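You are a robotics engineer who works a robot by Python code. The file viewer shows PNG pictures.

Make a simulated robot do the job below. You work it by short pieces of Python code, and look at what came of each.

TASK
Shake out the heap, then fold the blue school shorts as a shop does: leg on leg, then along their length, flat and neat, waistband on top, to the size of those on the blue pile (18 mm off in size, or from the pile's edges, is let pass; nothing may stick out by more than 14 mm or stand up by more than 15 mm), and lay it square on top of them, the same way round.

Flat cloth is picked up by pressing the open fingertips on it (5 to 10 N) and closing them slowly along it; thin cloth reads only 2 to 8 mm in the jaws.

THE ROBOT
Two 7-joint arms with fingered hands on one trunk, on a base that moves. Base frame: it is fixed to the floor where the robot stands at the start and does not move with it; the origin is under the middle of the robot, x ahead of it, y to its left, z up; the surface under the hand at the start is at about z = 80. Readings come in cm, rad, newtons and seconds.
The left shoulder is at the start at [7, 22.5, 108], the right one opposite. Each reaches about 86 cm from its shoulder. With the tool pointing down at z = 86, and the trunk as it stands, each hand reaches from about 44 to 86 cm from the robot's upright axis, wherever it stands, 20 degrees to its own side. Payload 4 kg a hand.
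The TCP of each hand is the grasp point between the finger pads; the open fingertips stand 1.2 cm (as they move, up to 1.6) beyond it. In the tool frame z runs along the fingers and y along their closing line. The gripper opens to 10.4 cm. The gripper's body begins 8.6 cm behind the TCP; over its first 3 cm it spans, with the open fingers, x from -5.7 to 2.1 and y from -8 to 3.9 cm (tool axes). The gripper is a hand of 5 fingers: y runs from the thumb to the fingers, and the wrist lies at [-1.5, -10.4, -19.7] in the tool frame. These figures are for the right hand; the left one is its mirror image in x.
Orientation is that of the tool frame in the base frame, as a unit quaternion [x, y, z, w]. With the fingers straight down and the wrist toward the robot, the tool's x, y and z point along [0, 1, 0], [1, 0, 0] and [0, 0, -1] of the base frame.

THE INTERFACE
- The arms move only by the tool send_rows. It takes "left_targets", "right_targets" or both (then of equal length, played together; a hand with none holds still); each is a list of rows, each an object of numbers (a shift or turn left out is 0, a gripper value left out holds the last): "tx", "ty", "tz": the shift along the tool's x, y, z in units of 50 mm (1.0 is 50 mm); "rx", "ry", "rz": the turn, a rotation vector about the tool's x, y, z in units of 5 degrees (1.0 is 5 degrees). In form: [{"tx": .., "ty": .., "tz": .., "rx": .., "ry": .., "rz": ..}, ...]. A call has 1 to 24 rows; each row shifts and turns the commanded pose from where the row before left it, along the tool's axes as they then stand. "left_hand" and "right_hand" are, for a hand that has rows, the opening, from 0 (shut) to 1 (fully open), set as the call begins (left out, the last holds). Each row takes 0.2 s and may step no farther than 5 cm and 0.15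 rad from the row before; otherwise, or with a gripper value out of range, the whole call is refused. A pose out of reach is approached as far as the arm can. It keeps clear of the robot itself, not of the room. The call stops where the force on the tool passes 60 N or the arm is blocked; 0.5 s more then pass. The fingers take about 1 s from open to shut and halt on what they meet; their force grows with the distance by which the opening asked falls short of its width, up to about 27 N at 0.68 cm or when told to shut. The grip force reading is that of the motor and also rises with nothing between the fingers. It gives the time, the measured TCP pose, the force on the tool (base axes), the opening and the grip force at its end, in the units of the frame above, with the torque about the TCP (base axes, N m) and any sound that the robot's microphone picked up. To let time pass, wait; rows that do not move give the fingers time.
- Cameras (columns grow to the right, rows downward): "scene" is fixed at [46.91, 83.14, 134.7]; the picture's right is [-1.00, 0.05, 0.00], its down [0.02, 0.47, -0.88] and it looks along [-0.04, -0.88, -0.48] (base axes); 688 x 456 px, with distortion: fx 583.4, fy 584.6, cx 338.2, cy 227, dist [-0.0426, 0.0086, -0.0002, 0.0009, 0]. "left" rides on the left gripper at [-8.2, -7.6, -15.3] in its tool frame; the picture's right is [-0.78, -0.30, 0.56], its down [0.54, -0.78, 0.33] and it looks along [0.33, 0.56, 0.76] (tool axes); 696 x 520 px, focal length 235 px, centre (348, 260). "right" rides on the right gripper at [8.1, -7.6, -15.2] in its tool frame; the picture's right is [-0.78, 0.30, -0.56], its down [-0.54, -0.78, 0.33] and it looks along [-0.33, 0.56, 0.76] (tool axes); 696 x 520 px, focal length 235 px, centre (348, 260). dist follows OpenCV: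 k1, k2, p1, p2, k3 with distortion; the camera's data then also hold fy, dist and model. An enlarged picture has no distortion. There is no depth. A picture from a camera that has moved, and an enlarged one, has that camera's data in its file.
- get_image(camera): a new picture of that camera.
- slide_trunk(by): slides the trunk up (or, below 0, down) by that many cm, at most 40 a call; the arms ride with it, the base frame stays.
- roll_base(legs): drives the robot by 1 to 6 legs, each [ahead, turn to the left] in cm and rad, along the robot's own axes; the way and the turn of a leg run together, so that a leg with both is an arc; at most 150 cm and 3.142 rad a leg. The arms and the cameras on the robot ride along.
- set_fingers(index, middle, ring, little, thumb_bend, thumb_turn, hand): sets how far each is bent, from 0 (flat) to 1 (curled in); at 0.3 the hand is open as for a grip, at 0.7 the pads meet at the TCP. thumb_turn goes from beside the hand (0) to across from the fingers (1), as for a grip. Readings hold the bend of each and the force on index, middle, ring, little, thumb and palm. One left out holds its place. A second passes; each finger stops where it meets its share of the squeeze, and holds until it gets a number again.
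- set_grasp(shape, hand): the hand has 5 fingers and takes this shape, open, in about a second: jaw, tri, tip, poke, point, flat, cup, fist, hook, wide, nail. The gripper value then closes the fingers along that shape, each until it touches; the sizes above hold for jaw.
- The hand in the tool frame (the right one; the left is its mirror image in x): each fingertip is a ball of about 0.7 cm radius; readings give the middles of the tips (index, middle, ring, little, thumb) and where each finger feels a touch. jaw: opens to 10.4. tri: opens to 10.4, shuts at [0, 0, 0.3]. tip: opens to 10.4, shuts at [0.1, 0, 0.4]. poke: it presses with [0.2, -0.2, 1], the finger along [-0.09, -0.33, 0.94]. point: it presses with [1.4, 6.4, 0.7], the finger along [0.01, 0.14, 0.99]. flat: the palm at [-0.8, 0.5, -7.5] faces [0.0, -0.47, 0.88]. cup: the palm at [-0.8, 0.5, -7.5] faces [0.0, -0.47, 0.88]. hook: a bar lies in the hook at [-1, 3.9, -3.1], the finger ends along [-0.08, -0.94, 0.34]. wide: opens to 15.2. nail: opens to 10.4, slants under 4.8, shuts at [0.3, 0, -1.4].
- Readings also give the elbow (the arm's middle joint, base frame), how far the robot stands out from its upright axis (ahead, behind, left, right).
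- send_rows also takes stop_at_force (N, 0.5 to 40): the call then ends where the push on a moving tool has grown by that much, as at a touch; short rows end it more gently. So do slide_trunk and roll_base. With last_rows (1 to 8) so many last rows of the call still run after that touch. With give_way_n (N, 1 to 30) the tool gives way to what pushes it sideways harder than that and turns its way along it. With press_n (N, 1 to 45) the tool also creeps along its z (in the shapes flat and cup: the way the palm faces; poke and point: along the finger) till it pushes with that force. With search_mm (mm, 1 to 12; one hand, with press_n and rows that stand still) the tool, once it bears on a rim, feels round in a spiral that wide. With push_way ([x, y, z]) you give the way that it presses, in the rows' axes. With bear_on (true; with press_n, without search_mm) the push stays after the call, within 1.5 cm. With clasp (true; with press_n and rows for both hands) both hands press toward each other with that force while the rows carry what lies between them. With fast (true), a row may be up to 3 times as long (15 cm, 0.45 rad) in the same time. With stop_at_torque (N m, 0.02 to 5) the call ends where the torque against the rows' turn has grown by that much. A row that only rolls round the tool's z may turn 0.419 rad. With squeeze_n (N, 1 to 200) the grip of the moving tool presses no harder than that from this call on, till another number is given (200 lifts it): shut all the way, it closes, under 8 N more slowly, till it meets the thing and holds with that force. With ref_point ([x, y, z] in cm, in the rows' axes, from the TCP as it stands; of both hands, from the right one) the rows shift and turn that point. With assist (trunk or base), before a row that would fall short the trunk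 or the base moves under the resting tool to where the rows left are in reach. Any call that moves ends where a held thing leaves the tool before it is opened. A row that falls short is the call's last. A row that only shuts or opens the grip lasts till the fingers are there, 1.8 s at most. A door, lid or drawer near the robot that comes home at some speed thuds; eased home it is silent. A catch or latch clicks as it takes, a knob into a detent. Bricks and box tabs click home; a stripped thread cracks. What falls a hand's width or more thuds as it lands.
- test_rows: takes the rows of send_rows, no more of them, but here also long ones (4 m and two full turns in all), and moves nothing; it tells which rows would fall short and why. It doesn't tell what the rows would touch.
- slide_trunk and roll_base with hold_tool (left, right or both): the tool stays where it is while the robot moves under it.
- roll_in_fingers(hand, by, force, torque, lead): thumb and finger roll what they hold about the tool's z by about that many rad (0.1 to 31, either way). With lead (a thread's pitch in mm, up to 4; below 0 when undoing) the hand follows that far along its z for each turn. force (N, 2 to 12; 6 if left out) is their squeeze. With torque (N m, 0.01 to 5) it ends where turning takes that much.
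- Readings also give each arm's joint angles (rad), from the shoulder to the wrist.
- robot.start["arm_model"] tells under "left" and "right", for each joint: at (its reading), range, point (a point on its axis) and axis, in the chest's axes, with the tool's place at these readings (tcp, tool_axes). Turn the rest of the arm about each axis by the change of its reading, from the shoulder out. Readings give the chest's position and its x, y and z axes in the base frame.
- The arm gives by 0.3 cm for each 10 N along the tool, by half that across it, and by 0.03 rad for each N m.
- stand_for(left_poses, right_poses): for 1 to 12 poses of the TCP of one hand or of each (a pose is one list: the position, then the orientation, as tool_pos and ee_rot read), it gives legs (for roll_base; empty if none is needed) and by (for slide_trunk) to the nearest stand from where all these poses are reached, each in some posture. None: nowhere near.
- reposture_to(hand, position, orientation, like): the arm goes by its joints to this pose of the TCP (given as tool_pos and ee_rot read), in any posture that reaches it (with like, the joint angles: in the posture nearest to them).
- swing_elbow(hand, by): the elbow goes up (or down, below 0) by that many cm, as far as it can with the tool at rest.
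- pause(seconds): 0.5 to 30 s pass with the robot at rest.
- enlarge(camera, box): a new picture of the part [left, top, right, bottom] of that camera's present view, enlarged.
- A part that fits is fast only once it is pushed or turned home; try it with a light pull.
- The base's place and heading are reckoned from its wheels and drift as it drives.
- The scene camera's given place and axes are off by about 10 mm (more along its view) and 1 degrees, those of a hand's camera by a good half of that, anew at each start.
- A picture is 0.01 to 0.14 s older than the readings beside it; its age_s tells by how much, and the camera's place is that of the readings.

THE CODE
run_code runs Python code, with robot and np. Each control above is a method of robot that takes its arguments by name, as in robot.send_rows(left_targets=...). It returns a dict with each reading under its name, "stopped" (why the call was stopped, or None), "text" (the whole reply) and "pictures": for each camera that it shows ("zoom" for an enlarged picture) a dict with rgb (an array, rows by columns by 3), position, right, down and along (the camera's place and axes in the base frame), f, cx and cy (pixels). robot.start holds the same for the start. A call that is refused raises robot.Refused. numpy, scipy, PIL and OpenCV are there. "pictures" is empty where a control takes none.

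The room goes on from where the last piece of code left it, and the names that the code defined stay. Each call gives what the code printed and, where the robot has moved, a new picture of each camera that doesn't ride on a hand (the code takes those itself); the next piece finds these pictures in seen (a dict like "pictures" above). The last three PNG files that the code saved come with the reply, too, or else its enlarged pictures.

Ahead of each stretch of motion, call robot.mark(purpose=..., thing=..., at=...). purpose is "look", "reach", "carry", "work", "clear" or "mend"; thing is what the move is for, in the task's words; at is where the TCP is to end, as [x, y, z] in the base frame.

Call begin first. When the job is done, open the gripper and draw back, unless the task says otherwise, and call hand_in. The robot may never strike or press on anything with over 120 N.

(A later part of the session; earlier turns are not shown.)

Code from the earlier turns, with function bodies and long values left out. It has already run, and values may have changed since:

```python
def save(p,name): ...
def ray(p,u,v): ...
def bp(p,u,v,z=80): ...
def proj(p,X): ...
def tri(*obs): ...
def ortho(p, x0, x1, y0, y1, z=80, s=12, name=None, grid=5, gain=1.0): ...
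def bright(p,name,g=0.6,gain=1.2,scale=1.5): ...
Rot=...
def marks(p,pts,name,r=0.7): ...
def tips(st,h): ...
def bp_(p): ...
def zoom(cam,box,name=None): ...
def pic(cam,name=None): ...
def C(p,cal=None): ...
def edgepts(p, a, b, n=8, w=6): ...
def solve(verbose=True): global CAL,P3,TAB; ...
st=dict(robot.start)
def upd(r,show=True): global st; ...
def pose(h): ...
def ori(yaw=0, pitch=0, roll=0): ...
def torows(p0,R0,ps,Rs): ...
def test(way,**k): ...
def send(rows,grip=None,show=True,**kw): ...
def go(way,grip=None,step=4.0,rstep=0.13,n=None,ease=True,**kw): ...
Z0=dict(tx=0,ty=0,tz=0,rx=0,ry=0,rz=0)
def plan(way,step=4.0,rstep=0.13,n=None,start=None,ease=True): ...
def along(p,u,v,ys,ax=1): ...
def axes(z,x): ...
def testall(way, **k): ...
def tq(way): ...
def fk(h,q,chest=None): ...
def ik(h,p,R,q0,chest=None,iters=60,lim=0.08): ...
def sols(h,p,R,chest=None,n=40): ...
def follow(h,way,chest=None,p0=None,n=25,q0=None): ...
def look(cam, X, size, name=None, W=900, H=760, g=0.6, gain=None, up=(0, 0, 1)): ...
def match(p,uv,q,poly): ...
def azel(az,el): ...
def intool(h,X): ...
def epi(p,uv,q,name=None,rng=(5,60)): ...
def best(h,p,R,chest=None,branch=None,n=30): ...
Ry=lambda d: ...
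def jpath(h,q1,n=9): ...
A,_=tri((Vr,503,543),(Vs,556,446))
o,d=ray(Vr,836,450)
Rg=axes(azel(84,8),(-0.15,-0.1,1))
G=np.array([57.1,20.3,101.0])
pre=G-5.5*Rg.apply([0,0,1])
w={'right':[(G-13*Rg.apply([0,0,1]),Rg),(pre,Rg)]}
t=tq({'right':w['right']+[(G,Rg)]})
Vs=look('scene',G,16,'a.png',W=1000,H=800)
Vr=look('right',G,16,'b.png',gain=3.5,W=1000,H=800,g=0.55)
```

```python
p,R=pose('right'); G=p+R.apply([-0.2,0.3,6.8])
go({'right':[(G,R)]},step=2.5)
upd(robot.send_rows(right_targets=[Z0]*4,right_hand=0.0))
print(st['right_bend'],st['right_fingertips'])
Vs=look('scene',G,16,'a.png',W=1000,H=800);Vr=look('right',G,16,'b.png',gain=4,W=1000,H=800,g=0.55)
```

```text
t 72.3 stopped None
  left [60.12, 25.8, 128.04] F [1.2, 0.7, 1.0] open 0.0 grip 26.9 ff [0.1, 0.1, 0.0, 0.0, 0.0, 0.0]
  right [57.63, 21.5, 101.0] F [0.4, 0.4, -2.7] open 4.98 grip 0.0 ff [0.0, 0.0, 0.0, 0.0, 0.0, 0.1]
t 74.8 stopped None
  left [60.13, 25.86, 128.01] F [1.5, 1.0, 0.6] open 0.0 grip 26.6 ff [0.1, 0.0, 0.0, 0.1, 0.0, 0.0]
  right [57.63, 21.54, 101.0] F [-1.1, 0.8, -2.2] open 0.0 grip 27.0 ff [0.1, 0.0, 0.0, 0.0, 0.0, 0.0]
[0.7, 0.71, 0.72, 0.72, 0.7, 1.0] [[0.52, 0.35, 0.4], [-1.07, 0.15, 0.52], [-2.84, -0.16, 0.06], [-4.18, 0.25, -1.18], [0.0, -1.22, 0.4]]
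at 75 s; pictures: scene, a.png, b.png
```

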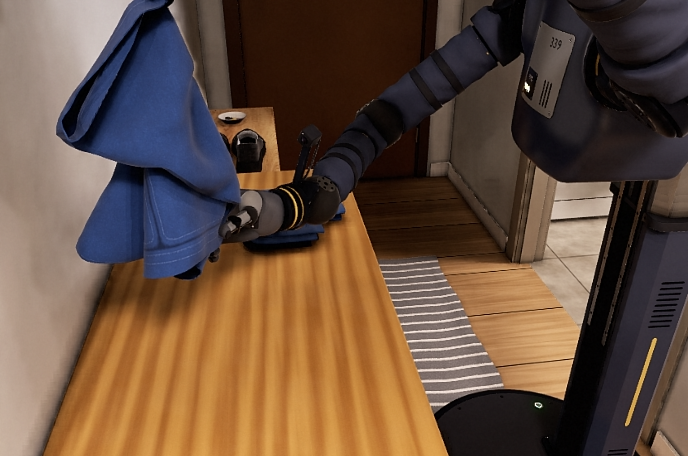

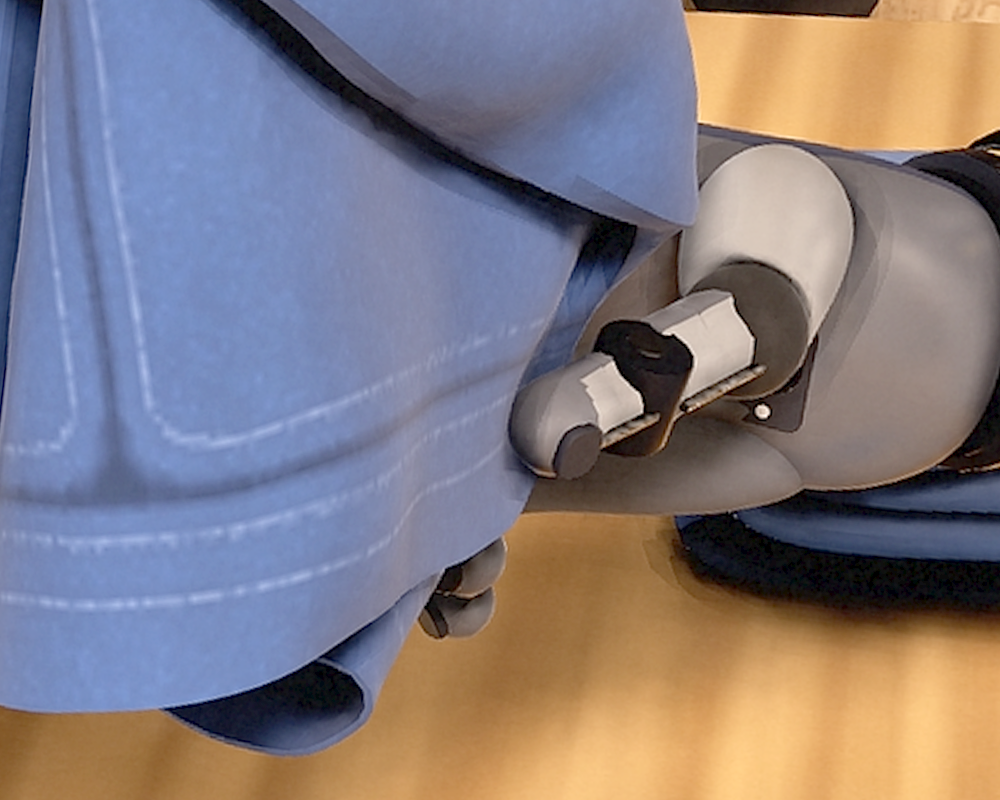

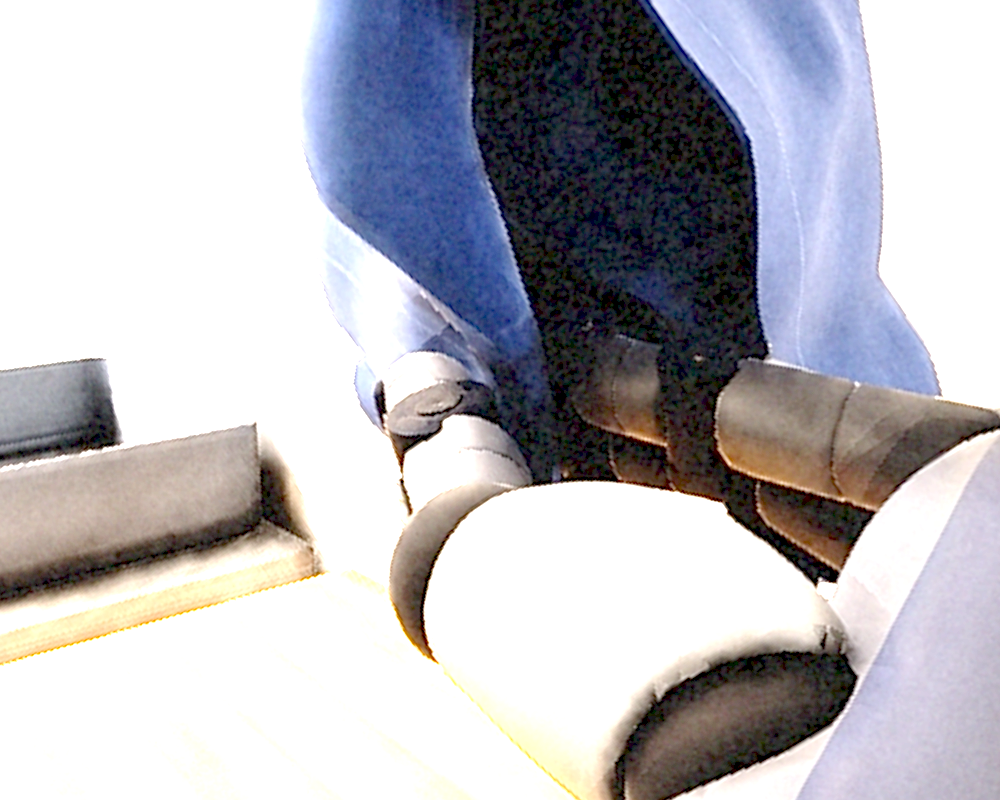

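```python
Rz=lambda d: Rot.from_euler('z',d,degrees=True)
hs=lambda az,el,roll=0: axes(azel(az,el),(0,0,1))*Rz(roll)
hl=lambda az,el,roll=0: axes(azel(az,el),(0,0,-1))*Rz(-roll)
w={'left':[((60,32,125),ori(15,35)),((61,35,117),ori(-10,35))],
   'right':[((57,19,106),hs(80,5,15)),((55,14,120),hs(65,5,65))]}
print(tq(w)); 
follow('right',w['right']+[((53,12,126),hs(55,10,75))]); follow('left',w['left']+[((50,42,108),hl(-40,-10)),((45,30,99),hl(-45,10))])
w2={'left':w['left']+[((50,42,108),hl(-40,-10)),((45,30,99),hl(-45,10))],'right':w['right']+[((53,12,126),hs(55,10,75))]*2}
print(tq(w2))
```

```text
every row is in reach
   right [ 57.  19. 106.] q [ 1.24  0.26 -1.57  1.71 -0.25 -0.68 -2.92] elbow [ 37.63 -29.13 107.46] wrist [ 43.25   1.36 105.53] err 0.0
   right [ 55.  14. 120.] q [ 1.6   0.35 -1.31  1.89  0.93 -1.01 -2.79] elbow [ 38.64 -32.07 119.4 ] wrist [ 41.14  -2.07 127.08] err 0.0
   right [ 53.  12. 126.] q [ 1.65  0.35 -1.2   1.97  0.95 -1.17 -2.51] elbow [ 38.49 -32.06 121.43] wrist [ 37.49  -2.91 132.13] err 0.0
   left [ 60.  32. 125.] q [ 2.48  1.05 -2.1   2.    0.87 -1.17  1.33] elbow [ 18.82  50.31 131.51] wrist [ 40.42  28.31 135.17] err 0.0
   left [ 61.  35. 117.] q [ 2.39  1.33 -2.22  1.93  1.06 -0.54  0.77] elbow [ 14.28  54.19 124.12] wrist [ 41.69  39.93 127.17] err 0.0
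   left [ 50.  42. 108.] q [ 2.46  2.12 -2.43  2.18  0.73 -0.38  1.92] elbow [ -2.01  51.26 104.48] wrist [ 28.21  46.65 109.95] err 0.0
   left [45. 30. 99.] q [ 2.16  2.27 -2.49  2.37 -0.25 -0.07  2.9 ] elbow [ -9.03  48.5  105.44] wrist [ 21.22  41.65 103.74] err 0.314
left hand would fall short: row 4 (row 4: joint 3 at its end (1 is at the shoulder); short by 11.5 cm and 0.262 rad; another posture of the arm reaches the last pose; with assist the robot looks for a place from which the rows are in reach)
at 76 s; pictures: scene
```

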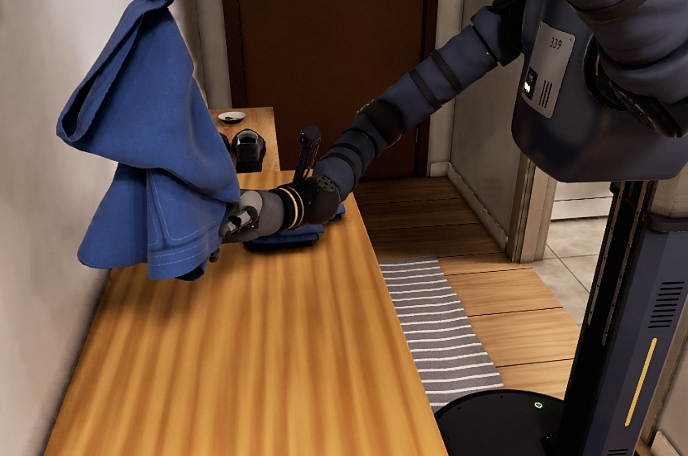

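```python
w={'left':[((61,30,125),ori(15,35)),((63,32,117),ori(-5,35))],
   'right':[((57,19,106),hs(80,5,15)),((55,13,121),hs(62,5,68))]}
r=test(w)
if 'every row' in r['text']:
    robot.mark(purpose='work',thing='hand the shorts over to the waistband corner',at=[55,13,121])
    go(w,step=3.5)
    print(st['right_joint angles'],st['right_elbow'],st['left_joint angles'],st['right_fingertips'])
for P,Rq in [((52,33,99),hl(-55,10)),((56,18,100),hl(-55,10))]:
    for b in (-1,1): print(b,best('left',P,Rq,branch=b))
```

```text
15 every row is in reach
left fingertips at the last pose, as now bent (base frame): [[63.4, 31.3, 116.9], [63.6, 33.0, 116.7], [63.3, 34.7, 117.0], [65.7, 36.0, 120.2], [62.4, 32.2, 116.3]]
right fingertips at the last pose, as now bent (base frame): [[55.7, 13.0, 121.0], [54.5, 13.8, 120.6], [52.7, 14.3, 120.0], [51.1, 13.9, 119.1], [54.7, 13.4, 122.1]]
t 79.9 stopped None
  left [63.03, 32.05, 117.04] F [1.2, -1.2, 0.8] open 0.0 grip 27.0 ff [0.1, 0.0, 0.0, 0.0, 0.0, 0.0]
  right [54.96, 13.0, 120.98] F [-0.6, 0.8, -2.3] open 0.0 grip 26.7 ff [0.0, 0.0, 0.1, 0.1, 0.0, 0.0]
[1.813, 0.396, -1.517, 1.908, 1.004, -0.885, -2.583] [37.3, -33.4, 125.8] [2.299, 1.208, -2.154, 1.939, 0.815, -0.651, 1.11] [[0.57, 0.35, 0.39], [-0.86, 0.21, 0.56], [-2.84, -0.16, 0.06], [-4.18, 0.25, -1.18], [-0.11, -1.16, 0.37]]
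-1 [  0.25   1.41  -0.95   1.9   -1.63  -0.76  -1.78   9.91  54.82 111.69  32.45  42.7   94.1 ]
1 [ -0.22   1.25  -0.35   1.9    1.34   0.56   1.41   6.51  53.69 107.16  32.45  42.71  94.1 ]
-1 [-0.04  0.48 -0.18  2.01  0.11 -0.13  2.03  7.66 37.41 88.68 36.45 27.71 95.1 ]
1 [-0.05  0.42 -0.13  2.01 -2.68  0.15 -1.5   7.36 35.89 87.95 36.45 27.71 95.1 ]
at 80 s; pictures: scene
```

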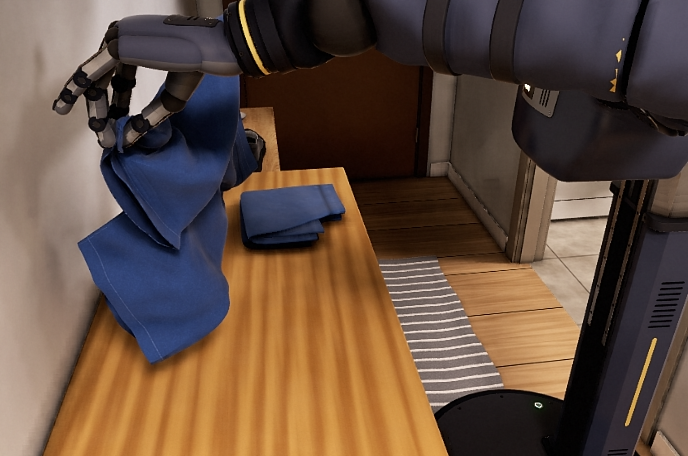

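```python
robot.mark(purpose='clear',thing='let go of the hem of the shorts',at=[60,35,119])
w={'left':[((63,32,117.2),ori(-5,35)),((60,35,119),ori(-10,35))],'right':[((55,13,122),hs(62,5,68)),((54,12,127),hs(58,8,75))]}
go(w,grip={'left':0.65},n=6)
T=np.array([54,36,101.]);Rq=hl(-55,5)
S=sols('left',T,Rq,n=60); S=S[S[:,1]<1.5]; print(S)
```

```text
t 81.5 stopped None
  left [59.97, 34.98, 119.03] F [1.5, 0.1, 1.2] open 6.9 grip 0.0 ff [0.0, 0.0, 0.0, 0.0, 0.1, 0.0]
  right [54.0, 12.02, 127.05] F [0.7, 0.4, -2.2] open 0.0 grip 26.2 ff [0.0, 0.1, 0.0, 0.1, 0.0, 0.0]
[[ -0.25   0.8    0.22   1.87  -0.91   0.25  -2.9    3.28  46.54  95.55  34.25  46.    97.79]
 [ -0.25   0.8    0.22   1.87  -0.91   0.25  -2.9    3.28  46.55  95.56  34.25  46.    97.79]
 [  0.82  -0.28   1.46   1.87   0.81  -1.81   0.17  30.81  15.17  96.24  34.25  45.99  97.79]
 [ -0.3    1.     0.1    1.87   0.24   0.17   2.37   3.64  50.44 100.58  34.25  46.    97.79]
 [ -0.31   1.06   0.06   1.87  -2.53  -0.2   -1.1    4.    51.44 102.22  34.25  46.    97.79]
 [ -0.29   1.29  -0.14   1.87   1.24   0.39   1.54   6.16  54.11 108.25  34.25  46.    97.79]
 [ -0.29   1.29  -0.14   1.87  -1.89  -0.39  -1.6    6.2   54.14 108.33  34.25  46.    97.79]
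 [ -0.28   1.3   -0.16   1.87   1.27   0.41   1.53   6.38  54.26 108.71  34.25  46.    97.79]
 [ -0.28   1.3   -0.16   1.87   1.27   0.41   1.53   6.42  54.28 108.8   34.25  46.    97.79]
 [ -0.11   1.42  -0.43   1.87  -1.72  -0.54  -1.68   8.2   55.03 112.08  34.25  46.    97.79]
 [  0.08   1.46  -0.65   1.87  -1.68  -0.58  -1.69   8.97  55.2  113.3   34.25  45.99  97.79]
 [  1.17   1.5   -1.82   1.87   1.54   0.69   1.44  10.76  55.3  115.85  34.25  46.    97.79]
 [  1.45   1.49  -2.12   1.87   1.56   0.71   1.44  11.21  55.28 116.42  34.25  46.    97.79]
 [  1.47   1.49  -2.14   1.87   1.56   0.72   1.44  11.24  55.28 116.47  34.25  46.    97.79]
 [  1.5    1.49  -2.17   1.87  -1.58  -0.72  -1.7   11.31  55.27 116.55  34.25  46.    97.79]
 [  1.55   1.48  -2.23   1.87   1.57   0.72   1.44  11.41  55.26 116.68  34.25  46.    97.79]
 [  1.68   1.47  -2.37   1.87  -1.56  -0.74  -1.7   11.71  55.23 117.06  34.25  46.    97.79]]
at 82 s; pictures: scene
```

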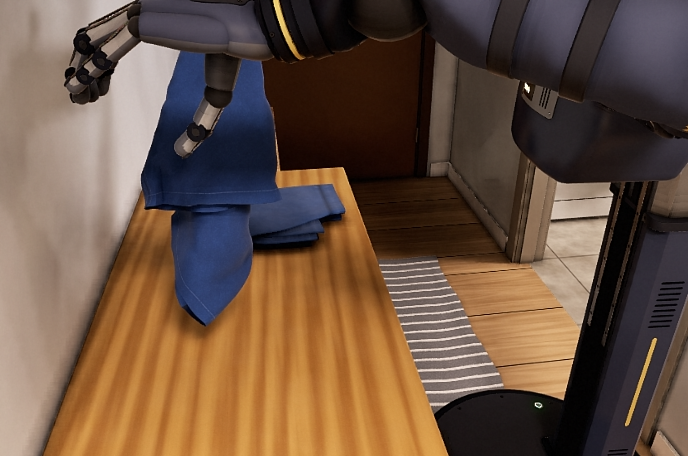

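```python
robot.pause(seconds=1.5)
Vs=look('scene',(55,14,103),50,'a.png',W=900,H=900);Vl=look('left',(55,14,107),50,'b.png',W=900,H=900);R2=pic('right');bright(R2,'c.png',gain=2)
```

```text
at 86 s; pictures: scene, a.png, b.png, c.png
```

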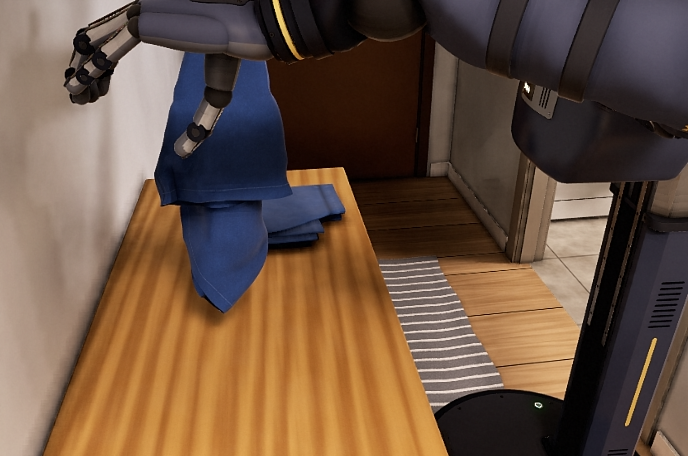

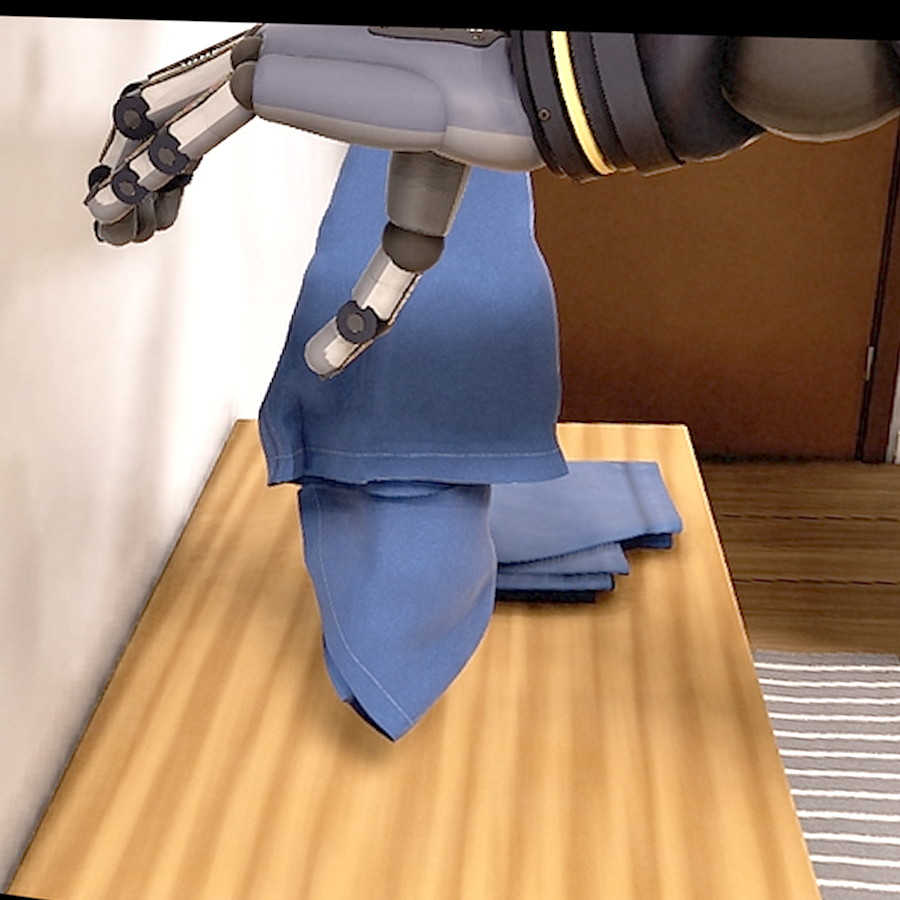

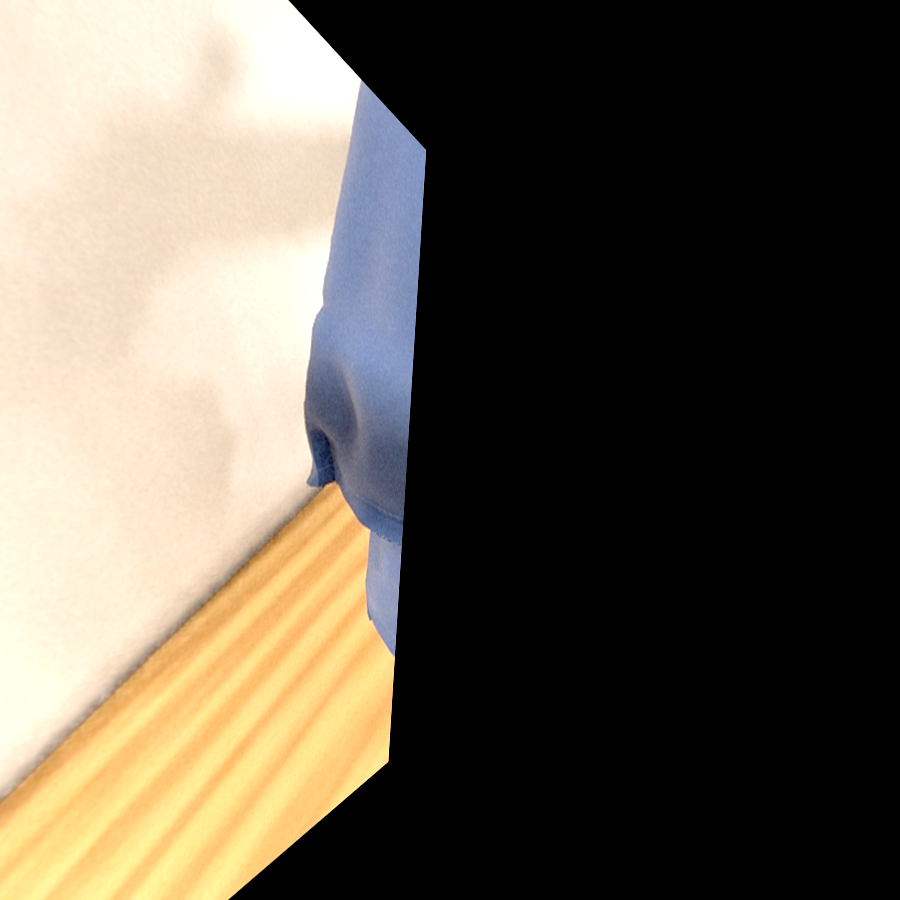

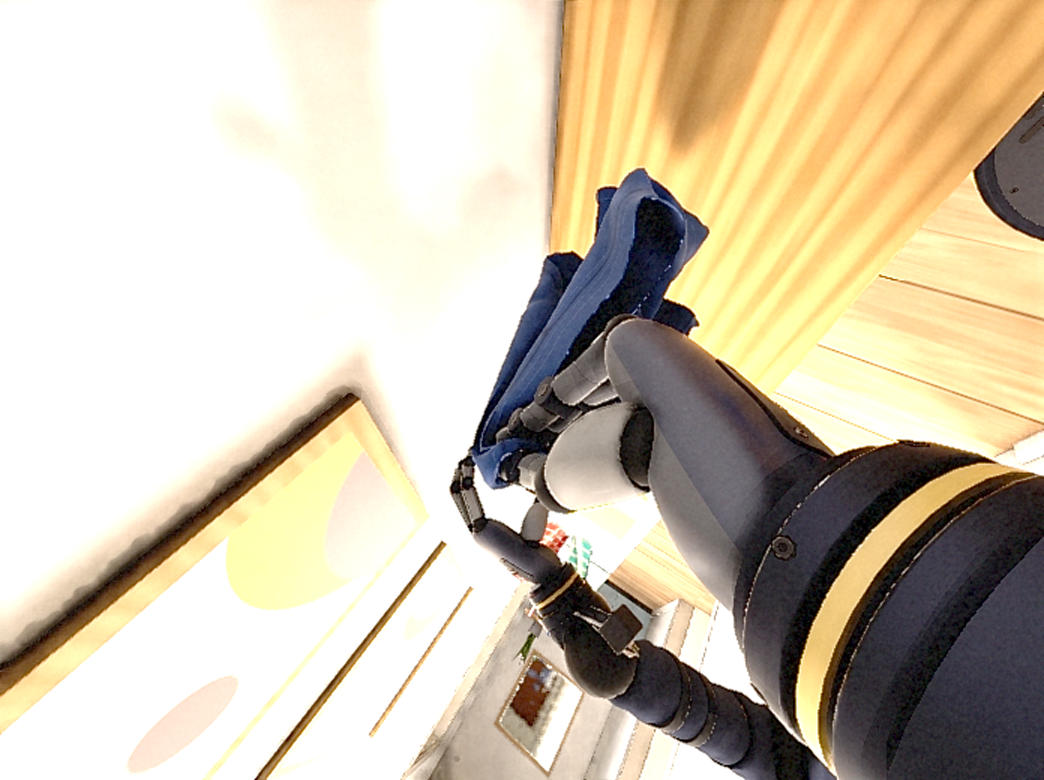

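```python
print(C(R2)['position'])
Vr=look('right',(55,10,108),30,'b.png',W=900,H=900,gain=3)
Vs=look('scene',(55,14,97),28,'a.png',W=900,H=900)
```

```text
[ 49.82  -5.23 134.69]
at 89 s; pictures: b.png, a.png
```

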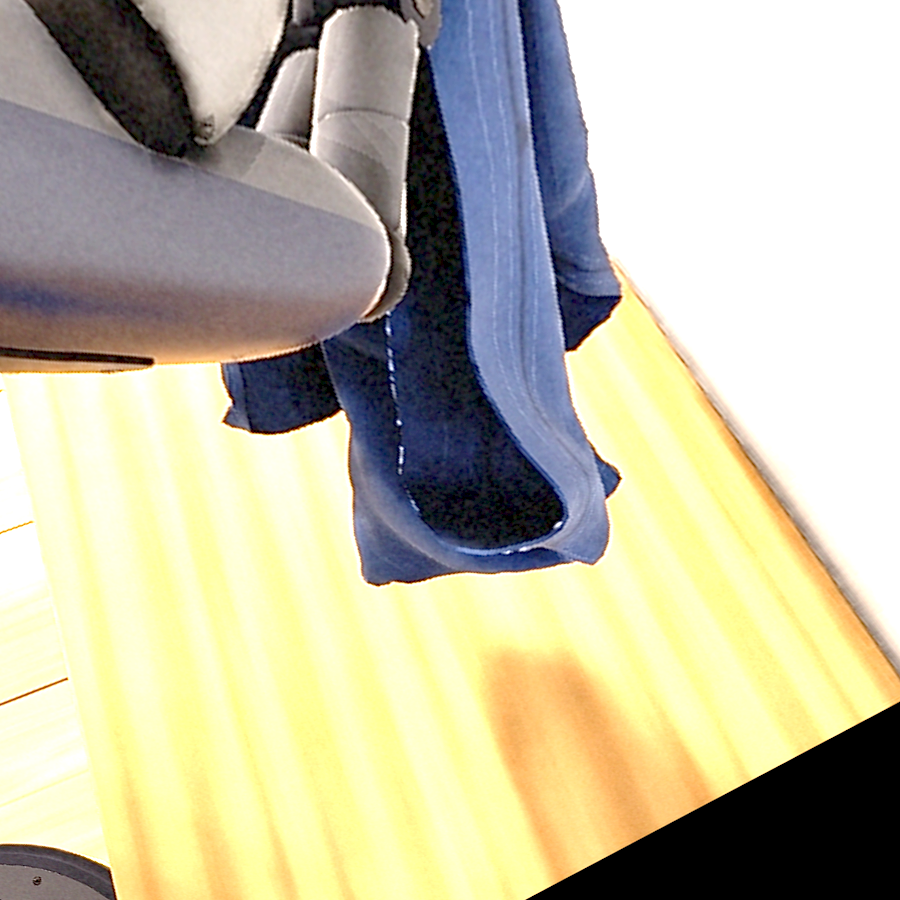

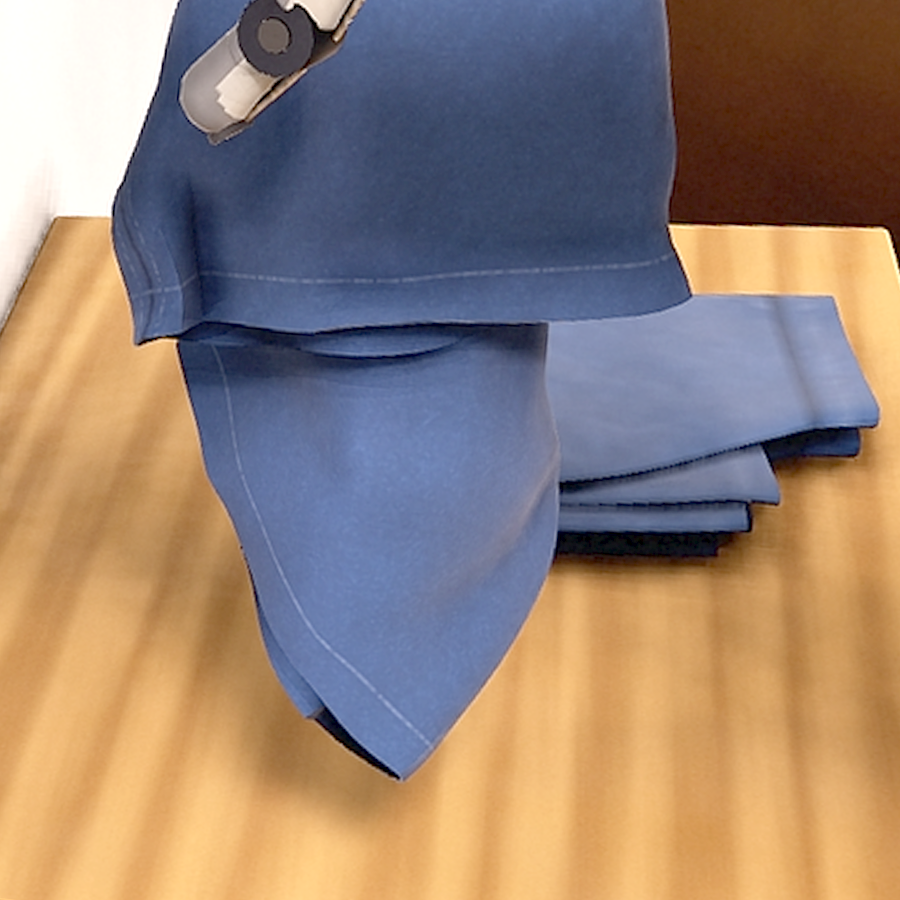

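```python
w={'right':[((55,12,128),hs(55,0,150))]}
r=test(w,rstep=0.11); follow('right',w['right'])
if 'every row' in r['text']:
    robot.mark(purpose='work',thing='turn the hanging shorts to offer the second waistband corner',at=[55,12,128])
    go(w,rstep=0.11)
    upd(robot.pause(seconds=2),False)
    print(st['right_joint angles'],st['right_elbow'],st['right_fingertips'])
    Vs=look('scene',(55,14,103),50,'a.png',W=900,H=900);R2=pic('right');bright(R2,'c.png',gain=2)
```

```text
14 every row is in reach
right fingertips at the last pose, as now bent (base frame): [[55.3, 12.3, 127.3], [54.8, 12.7, 128.7], [53.9, 12.7, 130.5], [52.5, 12.3, 131.5], [55.9, 11.8, 128.7]]
   right [ 55.  12. 128.] q [ 1.6   0.39 -1.08  1.55  2.04 -0.88 -2.42] elbow [ 38.2  -33.29 119.67] wrist [ 50.48  -8.91 134.52] err 0.0
t 94.6 stopped None
  left [60.0, 34.94, 119.01] F [1.1, 0.3, 0.9] open 6.9 grip 0.1 ff [0.1, 0.0, 0.1, 0.1, 0.0, 0.0]
  right [55.03, 12.0, 127.96] F [-0.1, -0.7, 0.4] open 0.0 grip 27.4 ff [0.0, 0.0, 0.0, 0.1, 0.1, 0.0]
[1.58, 0.382, -1.063, 1.56, 2.018, -0.881, -2.407] [38.3, -33.2, 119.2] [[0.56, 0.18, 0.41], [-1.06, 0.4, 0.59], [-2.84, -0.16, 0.06], [-4.18, 0.25, -1.18], [-0.41, -1.03, 0.26]]
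at 97 s; pictures: scene, a.png, c.png
```

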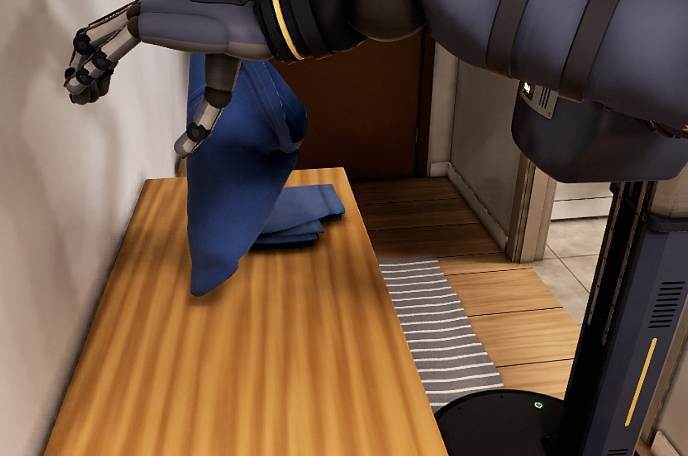

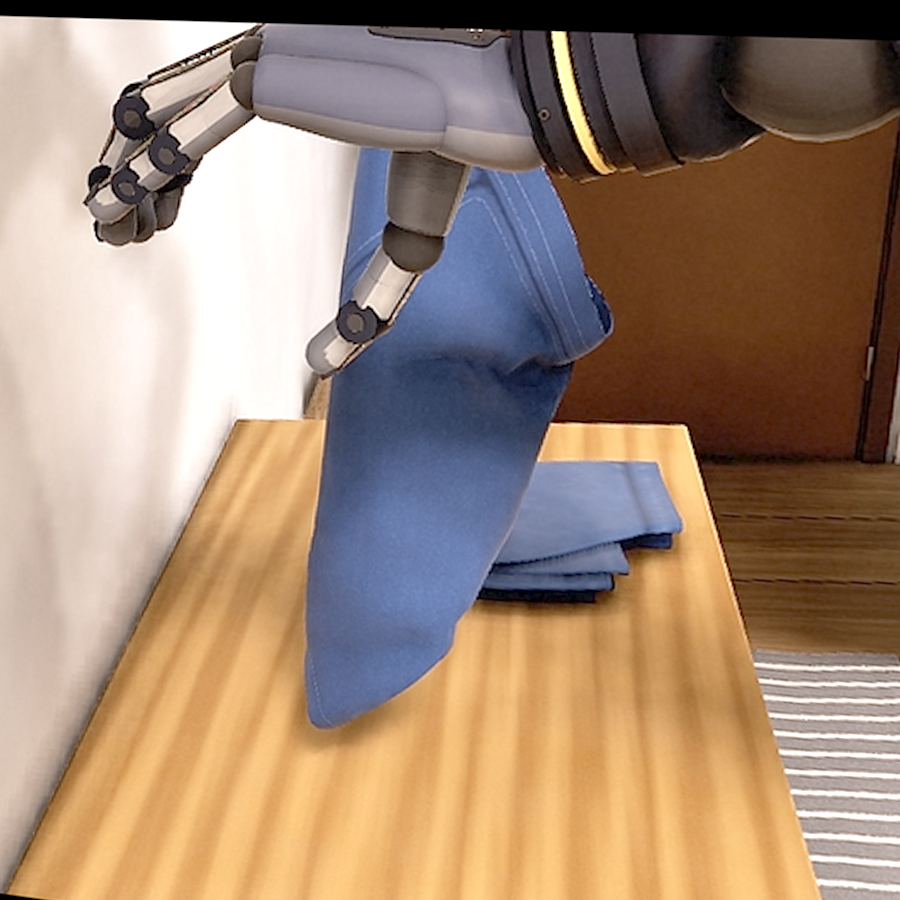

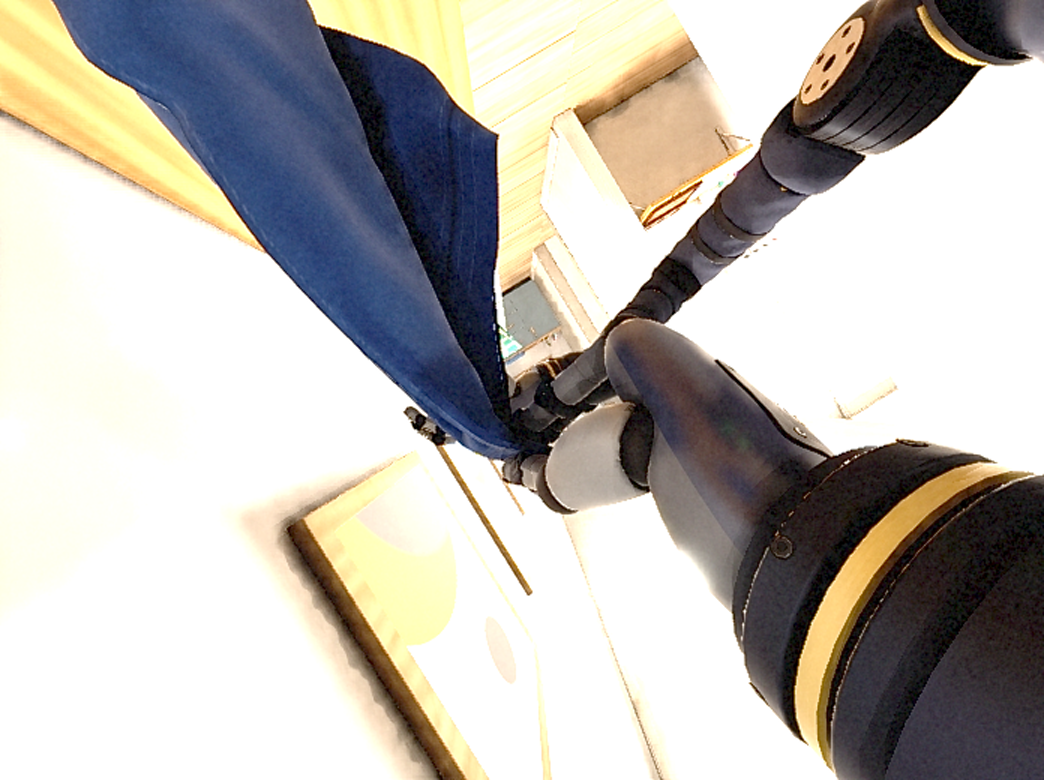

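```python
R2=pic('right');S2=pic('scene')
B,e=tri((Vs,608,335),(C(R2),497/1.5,135/1.5));print(B,e)
Vs=look('scene',B+[2,0,1],16,'a.png',W=900,H=900);Vr=look('right',B+[2,0,1],16,'b.png',W=900,H=900,gain=4)
```

```text
[ 46.24  14.95 110.6 ] [0.4, 0.4]
at 100 s; pictures: a.png, b.png
```

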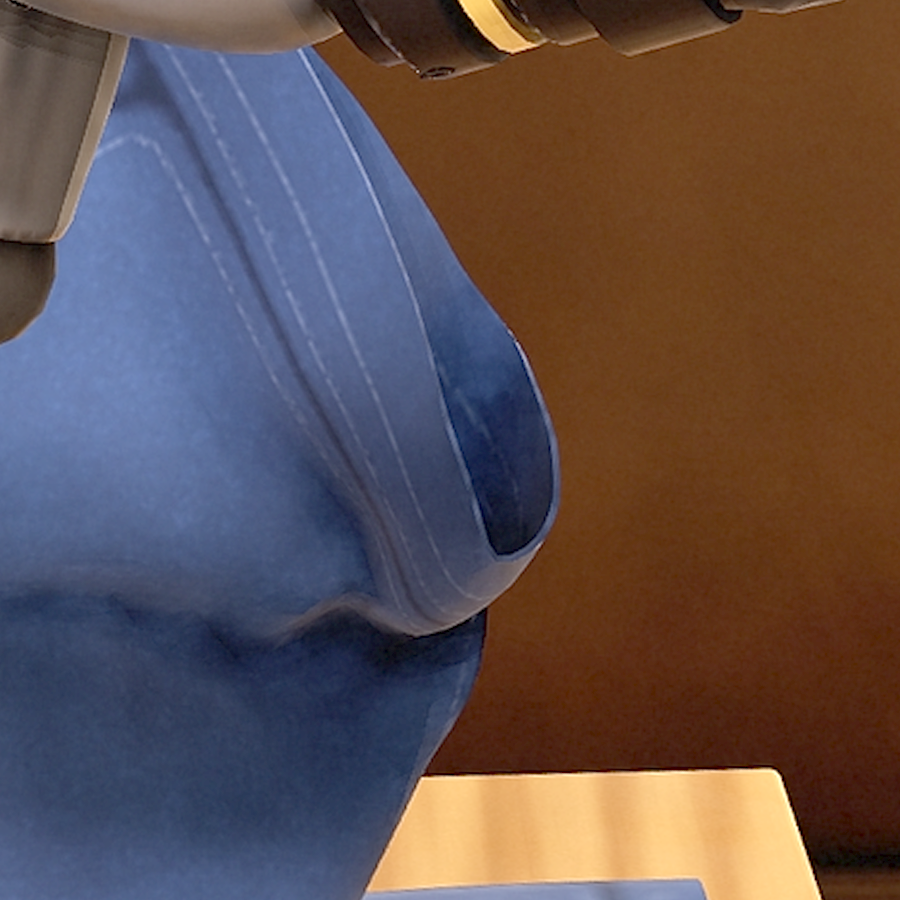

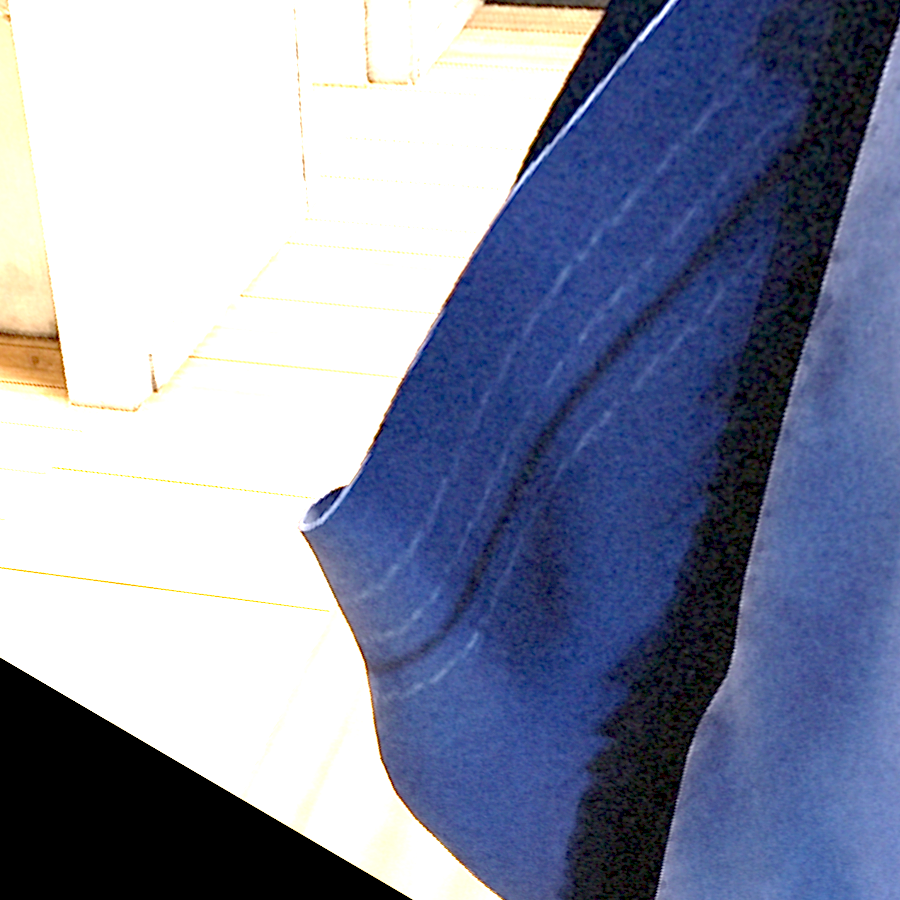

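```python
Rq=hl(-45,-25); Bn=np.array([56.4,24.4,109.5]); T=Bn-11*Rq.apply([0,0,1]); print(T,st['left_joint angles'])
S=sols('left',T,Rq,n=80); S=S[(S[:,1]<1.5)&(S[:,5]<0)]; print(S)
print(tq({'right':[((63,18,127),hs(30,0,150))]})); follow('right',[((63,18,127),hs(30,0,150))])
```

```text
[ 49.35  31.45 114.15] [2.358, 1.358, -2.1, 1.946, 1.121, -0.621, 0.703]
[]
every row is in reach
   right [ 63.  18. 127.] q [ 1.78  0.19 -1.38  1.41  1.47 -0.59 -1.73] elbow [ 38.98 -26.85 125.2 ] wrist [ 50.07   0.95 133.52] err 0.0
at 103 s; pictures: scene
```

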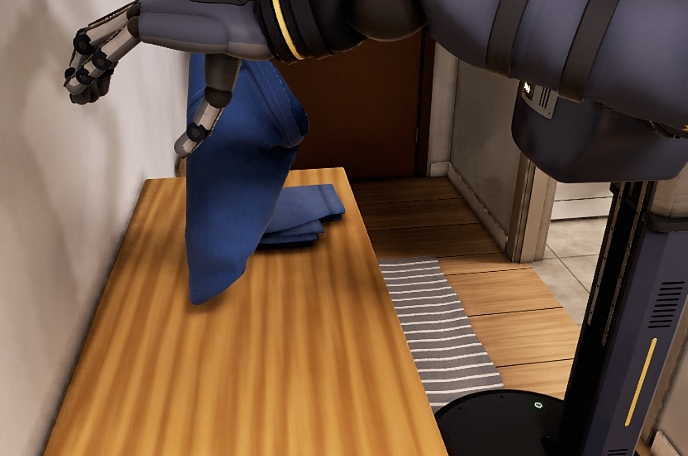

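```python
w={'right':[((62,13.5,128),hs(22,0,150)),((64,14,123.5),hs(15,0,150))]}
r=test(w,rstep=0.08,step=2.5)
if 'every row' in r['text']:
    robot.mark(purpose='work',thing='turn the hanging shorts to offer the second waistband corner',at=[64,14,123.5])
    go(w,rstep=0.08,step=2.5)
    upd(robot.pause(seconds=1.5),False)
    print(st['right_joint angles'],st['right_elbow'],st['right_fingertips'])
    Vs=look('scene',(60,19,108),26,'a.png',W=900,H=900);Vr=look('right',(60,19,108),26,'b.png',W=900,H=900,gain=4);Vl=look('left',(60,19,108),26,'c.png',W=900,H=900)
```

```text
11 every row is in reach
right fingertips at the last pose, as now bent (base frame): [[64.3, 14.0, 122.9], [64.3, 14.9, 124.2], [63.6, 15.2, 126.0], [62.2, 15.9, 127.1], [64.4, 13.3, 124.4]]
t 107.5 stopped None
  left [60.0, 34.96, 119.01] F [2.1, -0.3, 1.1] open 6.9 grip 0.0 ff [0.0, 0.1, 0.1, 0.0, 0.0, 0.0]
  right [63.97, 13.98, 123.49] F [-1.4, -1.8, 1.8] open 0.0 grip 27.1 ff [0.1, 0.0, 0.1, 0.0, 0.0, 0.0]
[1.773, 0.248, -1.452, 1.578, 0.946, -0.696, -1.131] [38.8, -28.6, 124.6] [[0.56, 0.18, 0.41], [-1.06, 0.4, 0.59], [-2.84, -0.16, 0.06], [-4.18, 0.25, -1.18], [-0.41, -1.03, 0.26]]
at 110 s; pictures: scene, a.png, b.png, c.png
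```

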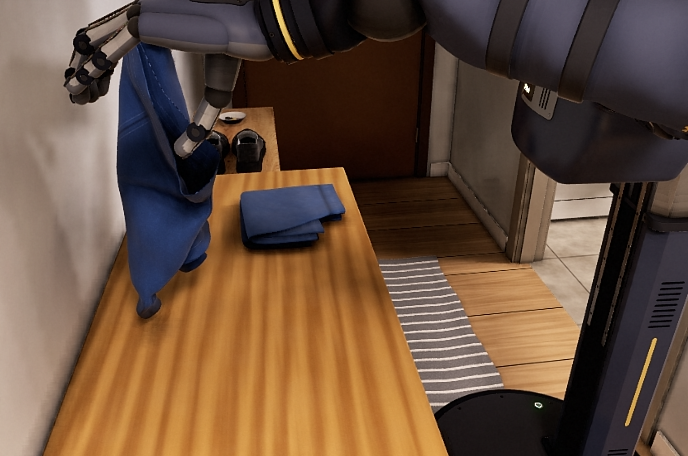

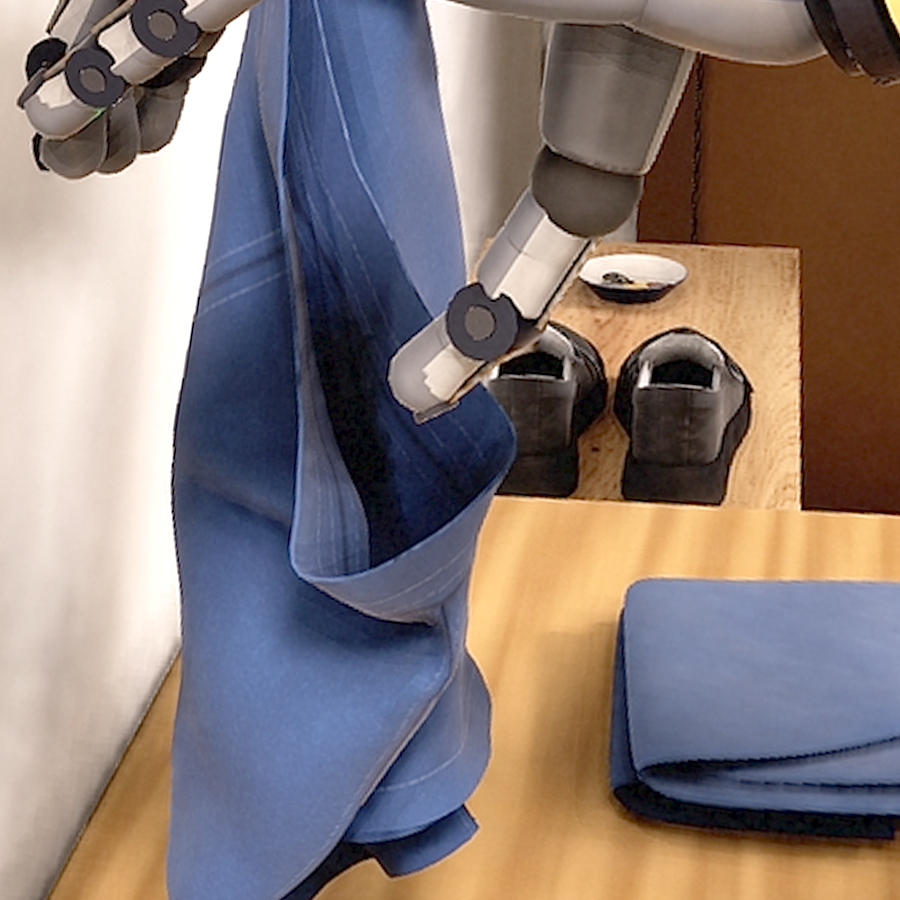

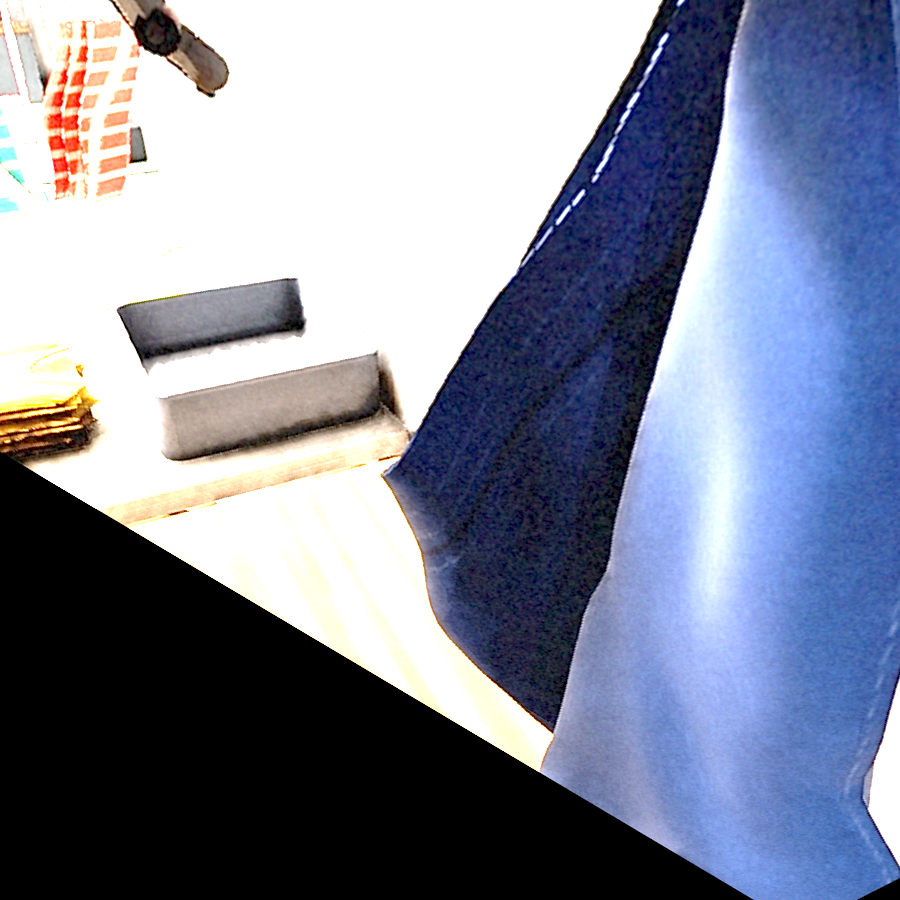

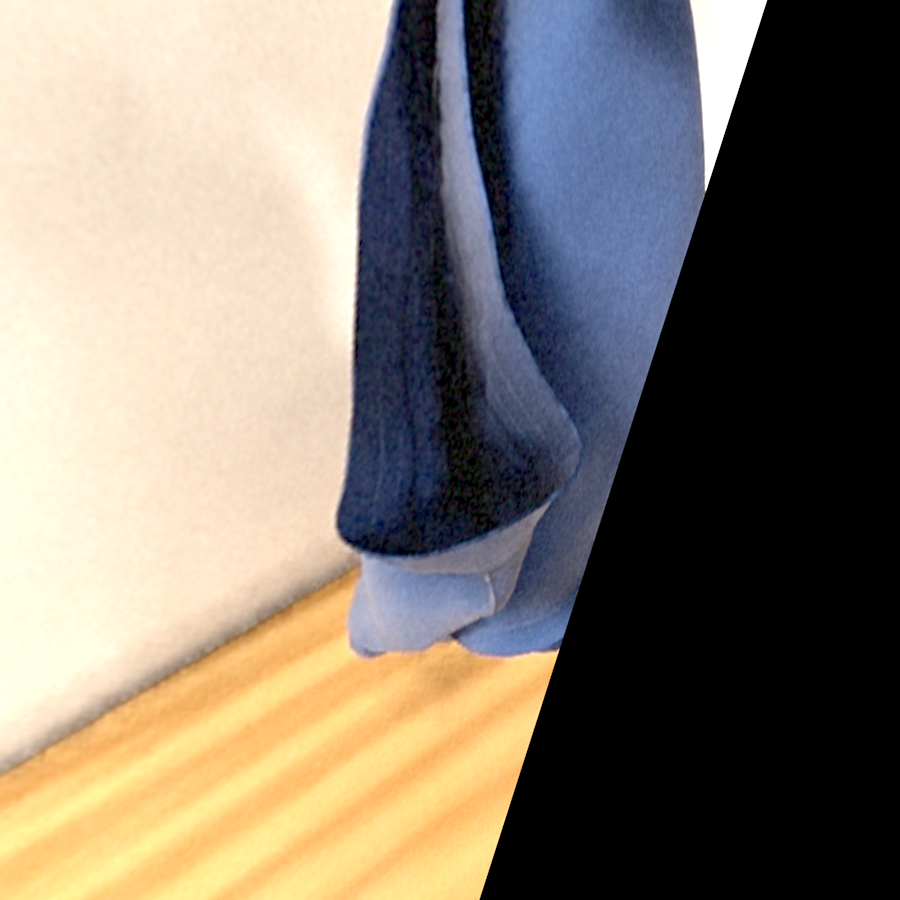

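```python
Vs=look('scene',(60,20,106),14,'a.png',W=900,H=900,gain=1.8);Vl=look('left',(60,20,106),14,'b.png',W=900,H=900,gain=2.2)
```

```text
at 113 s; pictures: a.png, b.png
```

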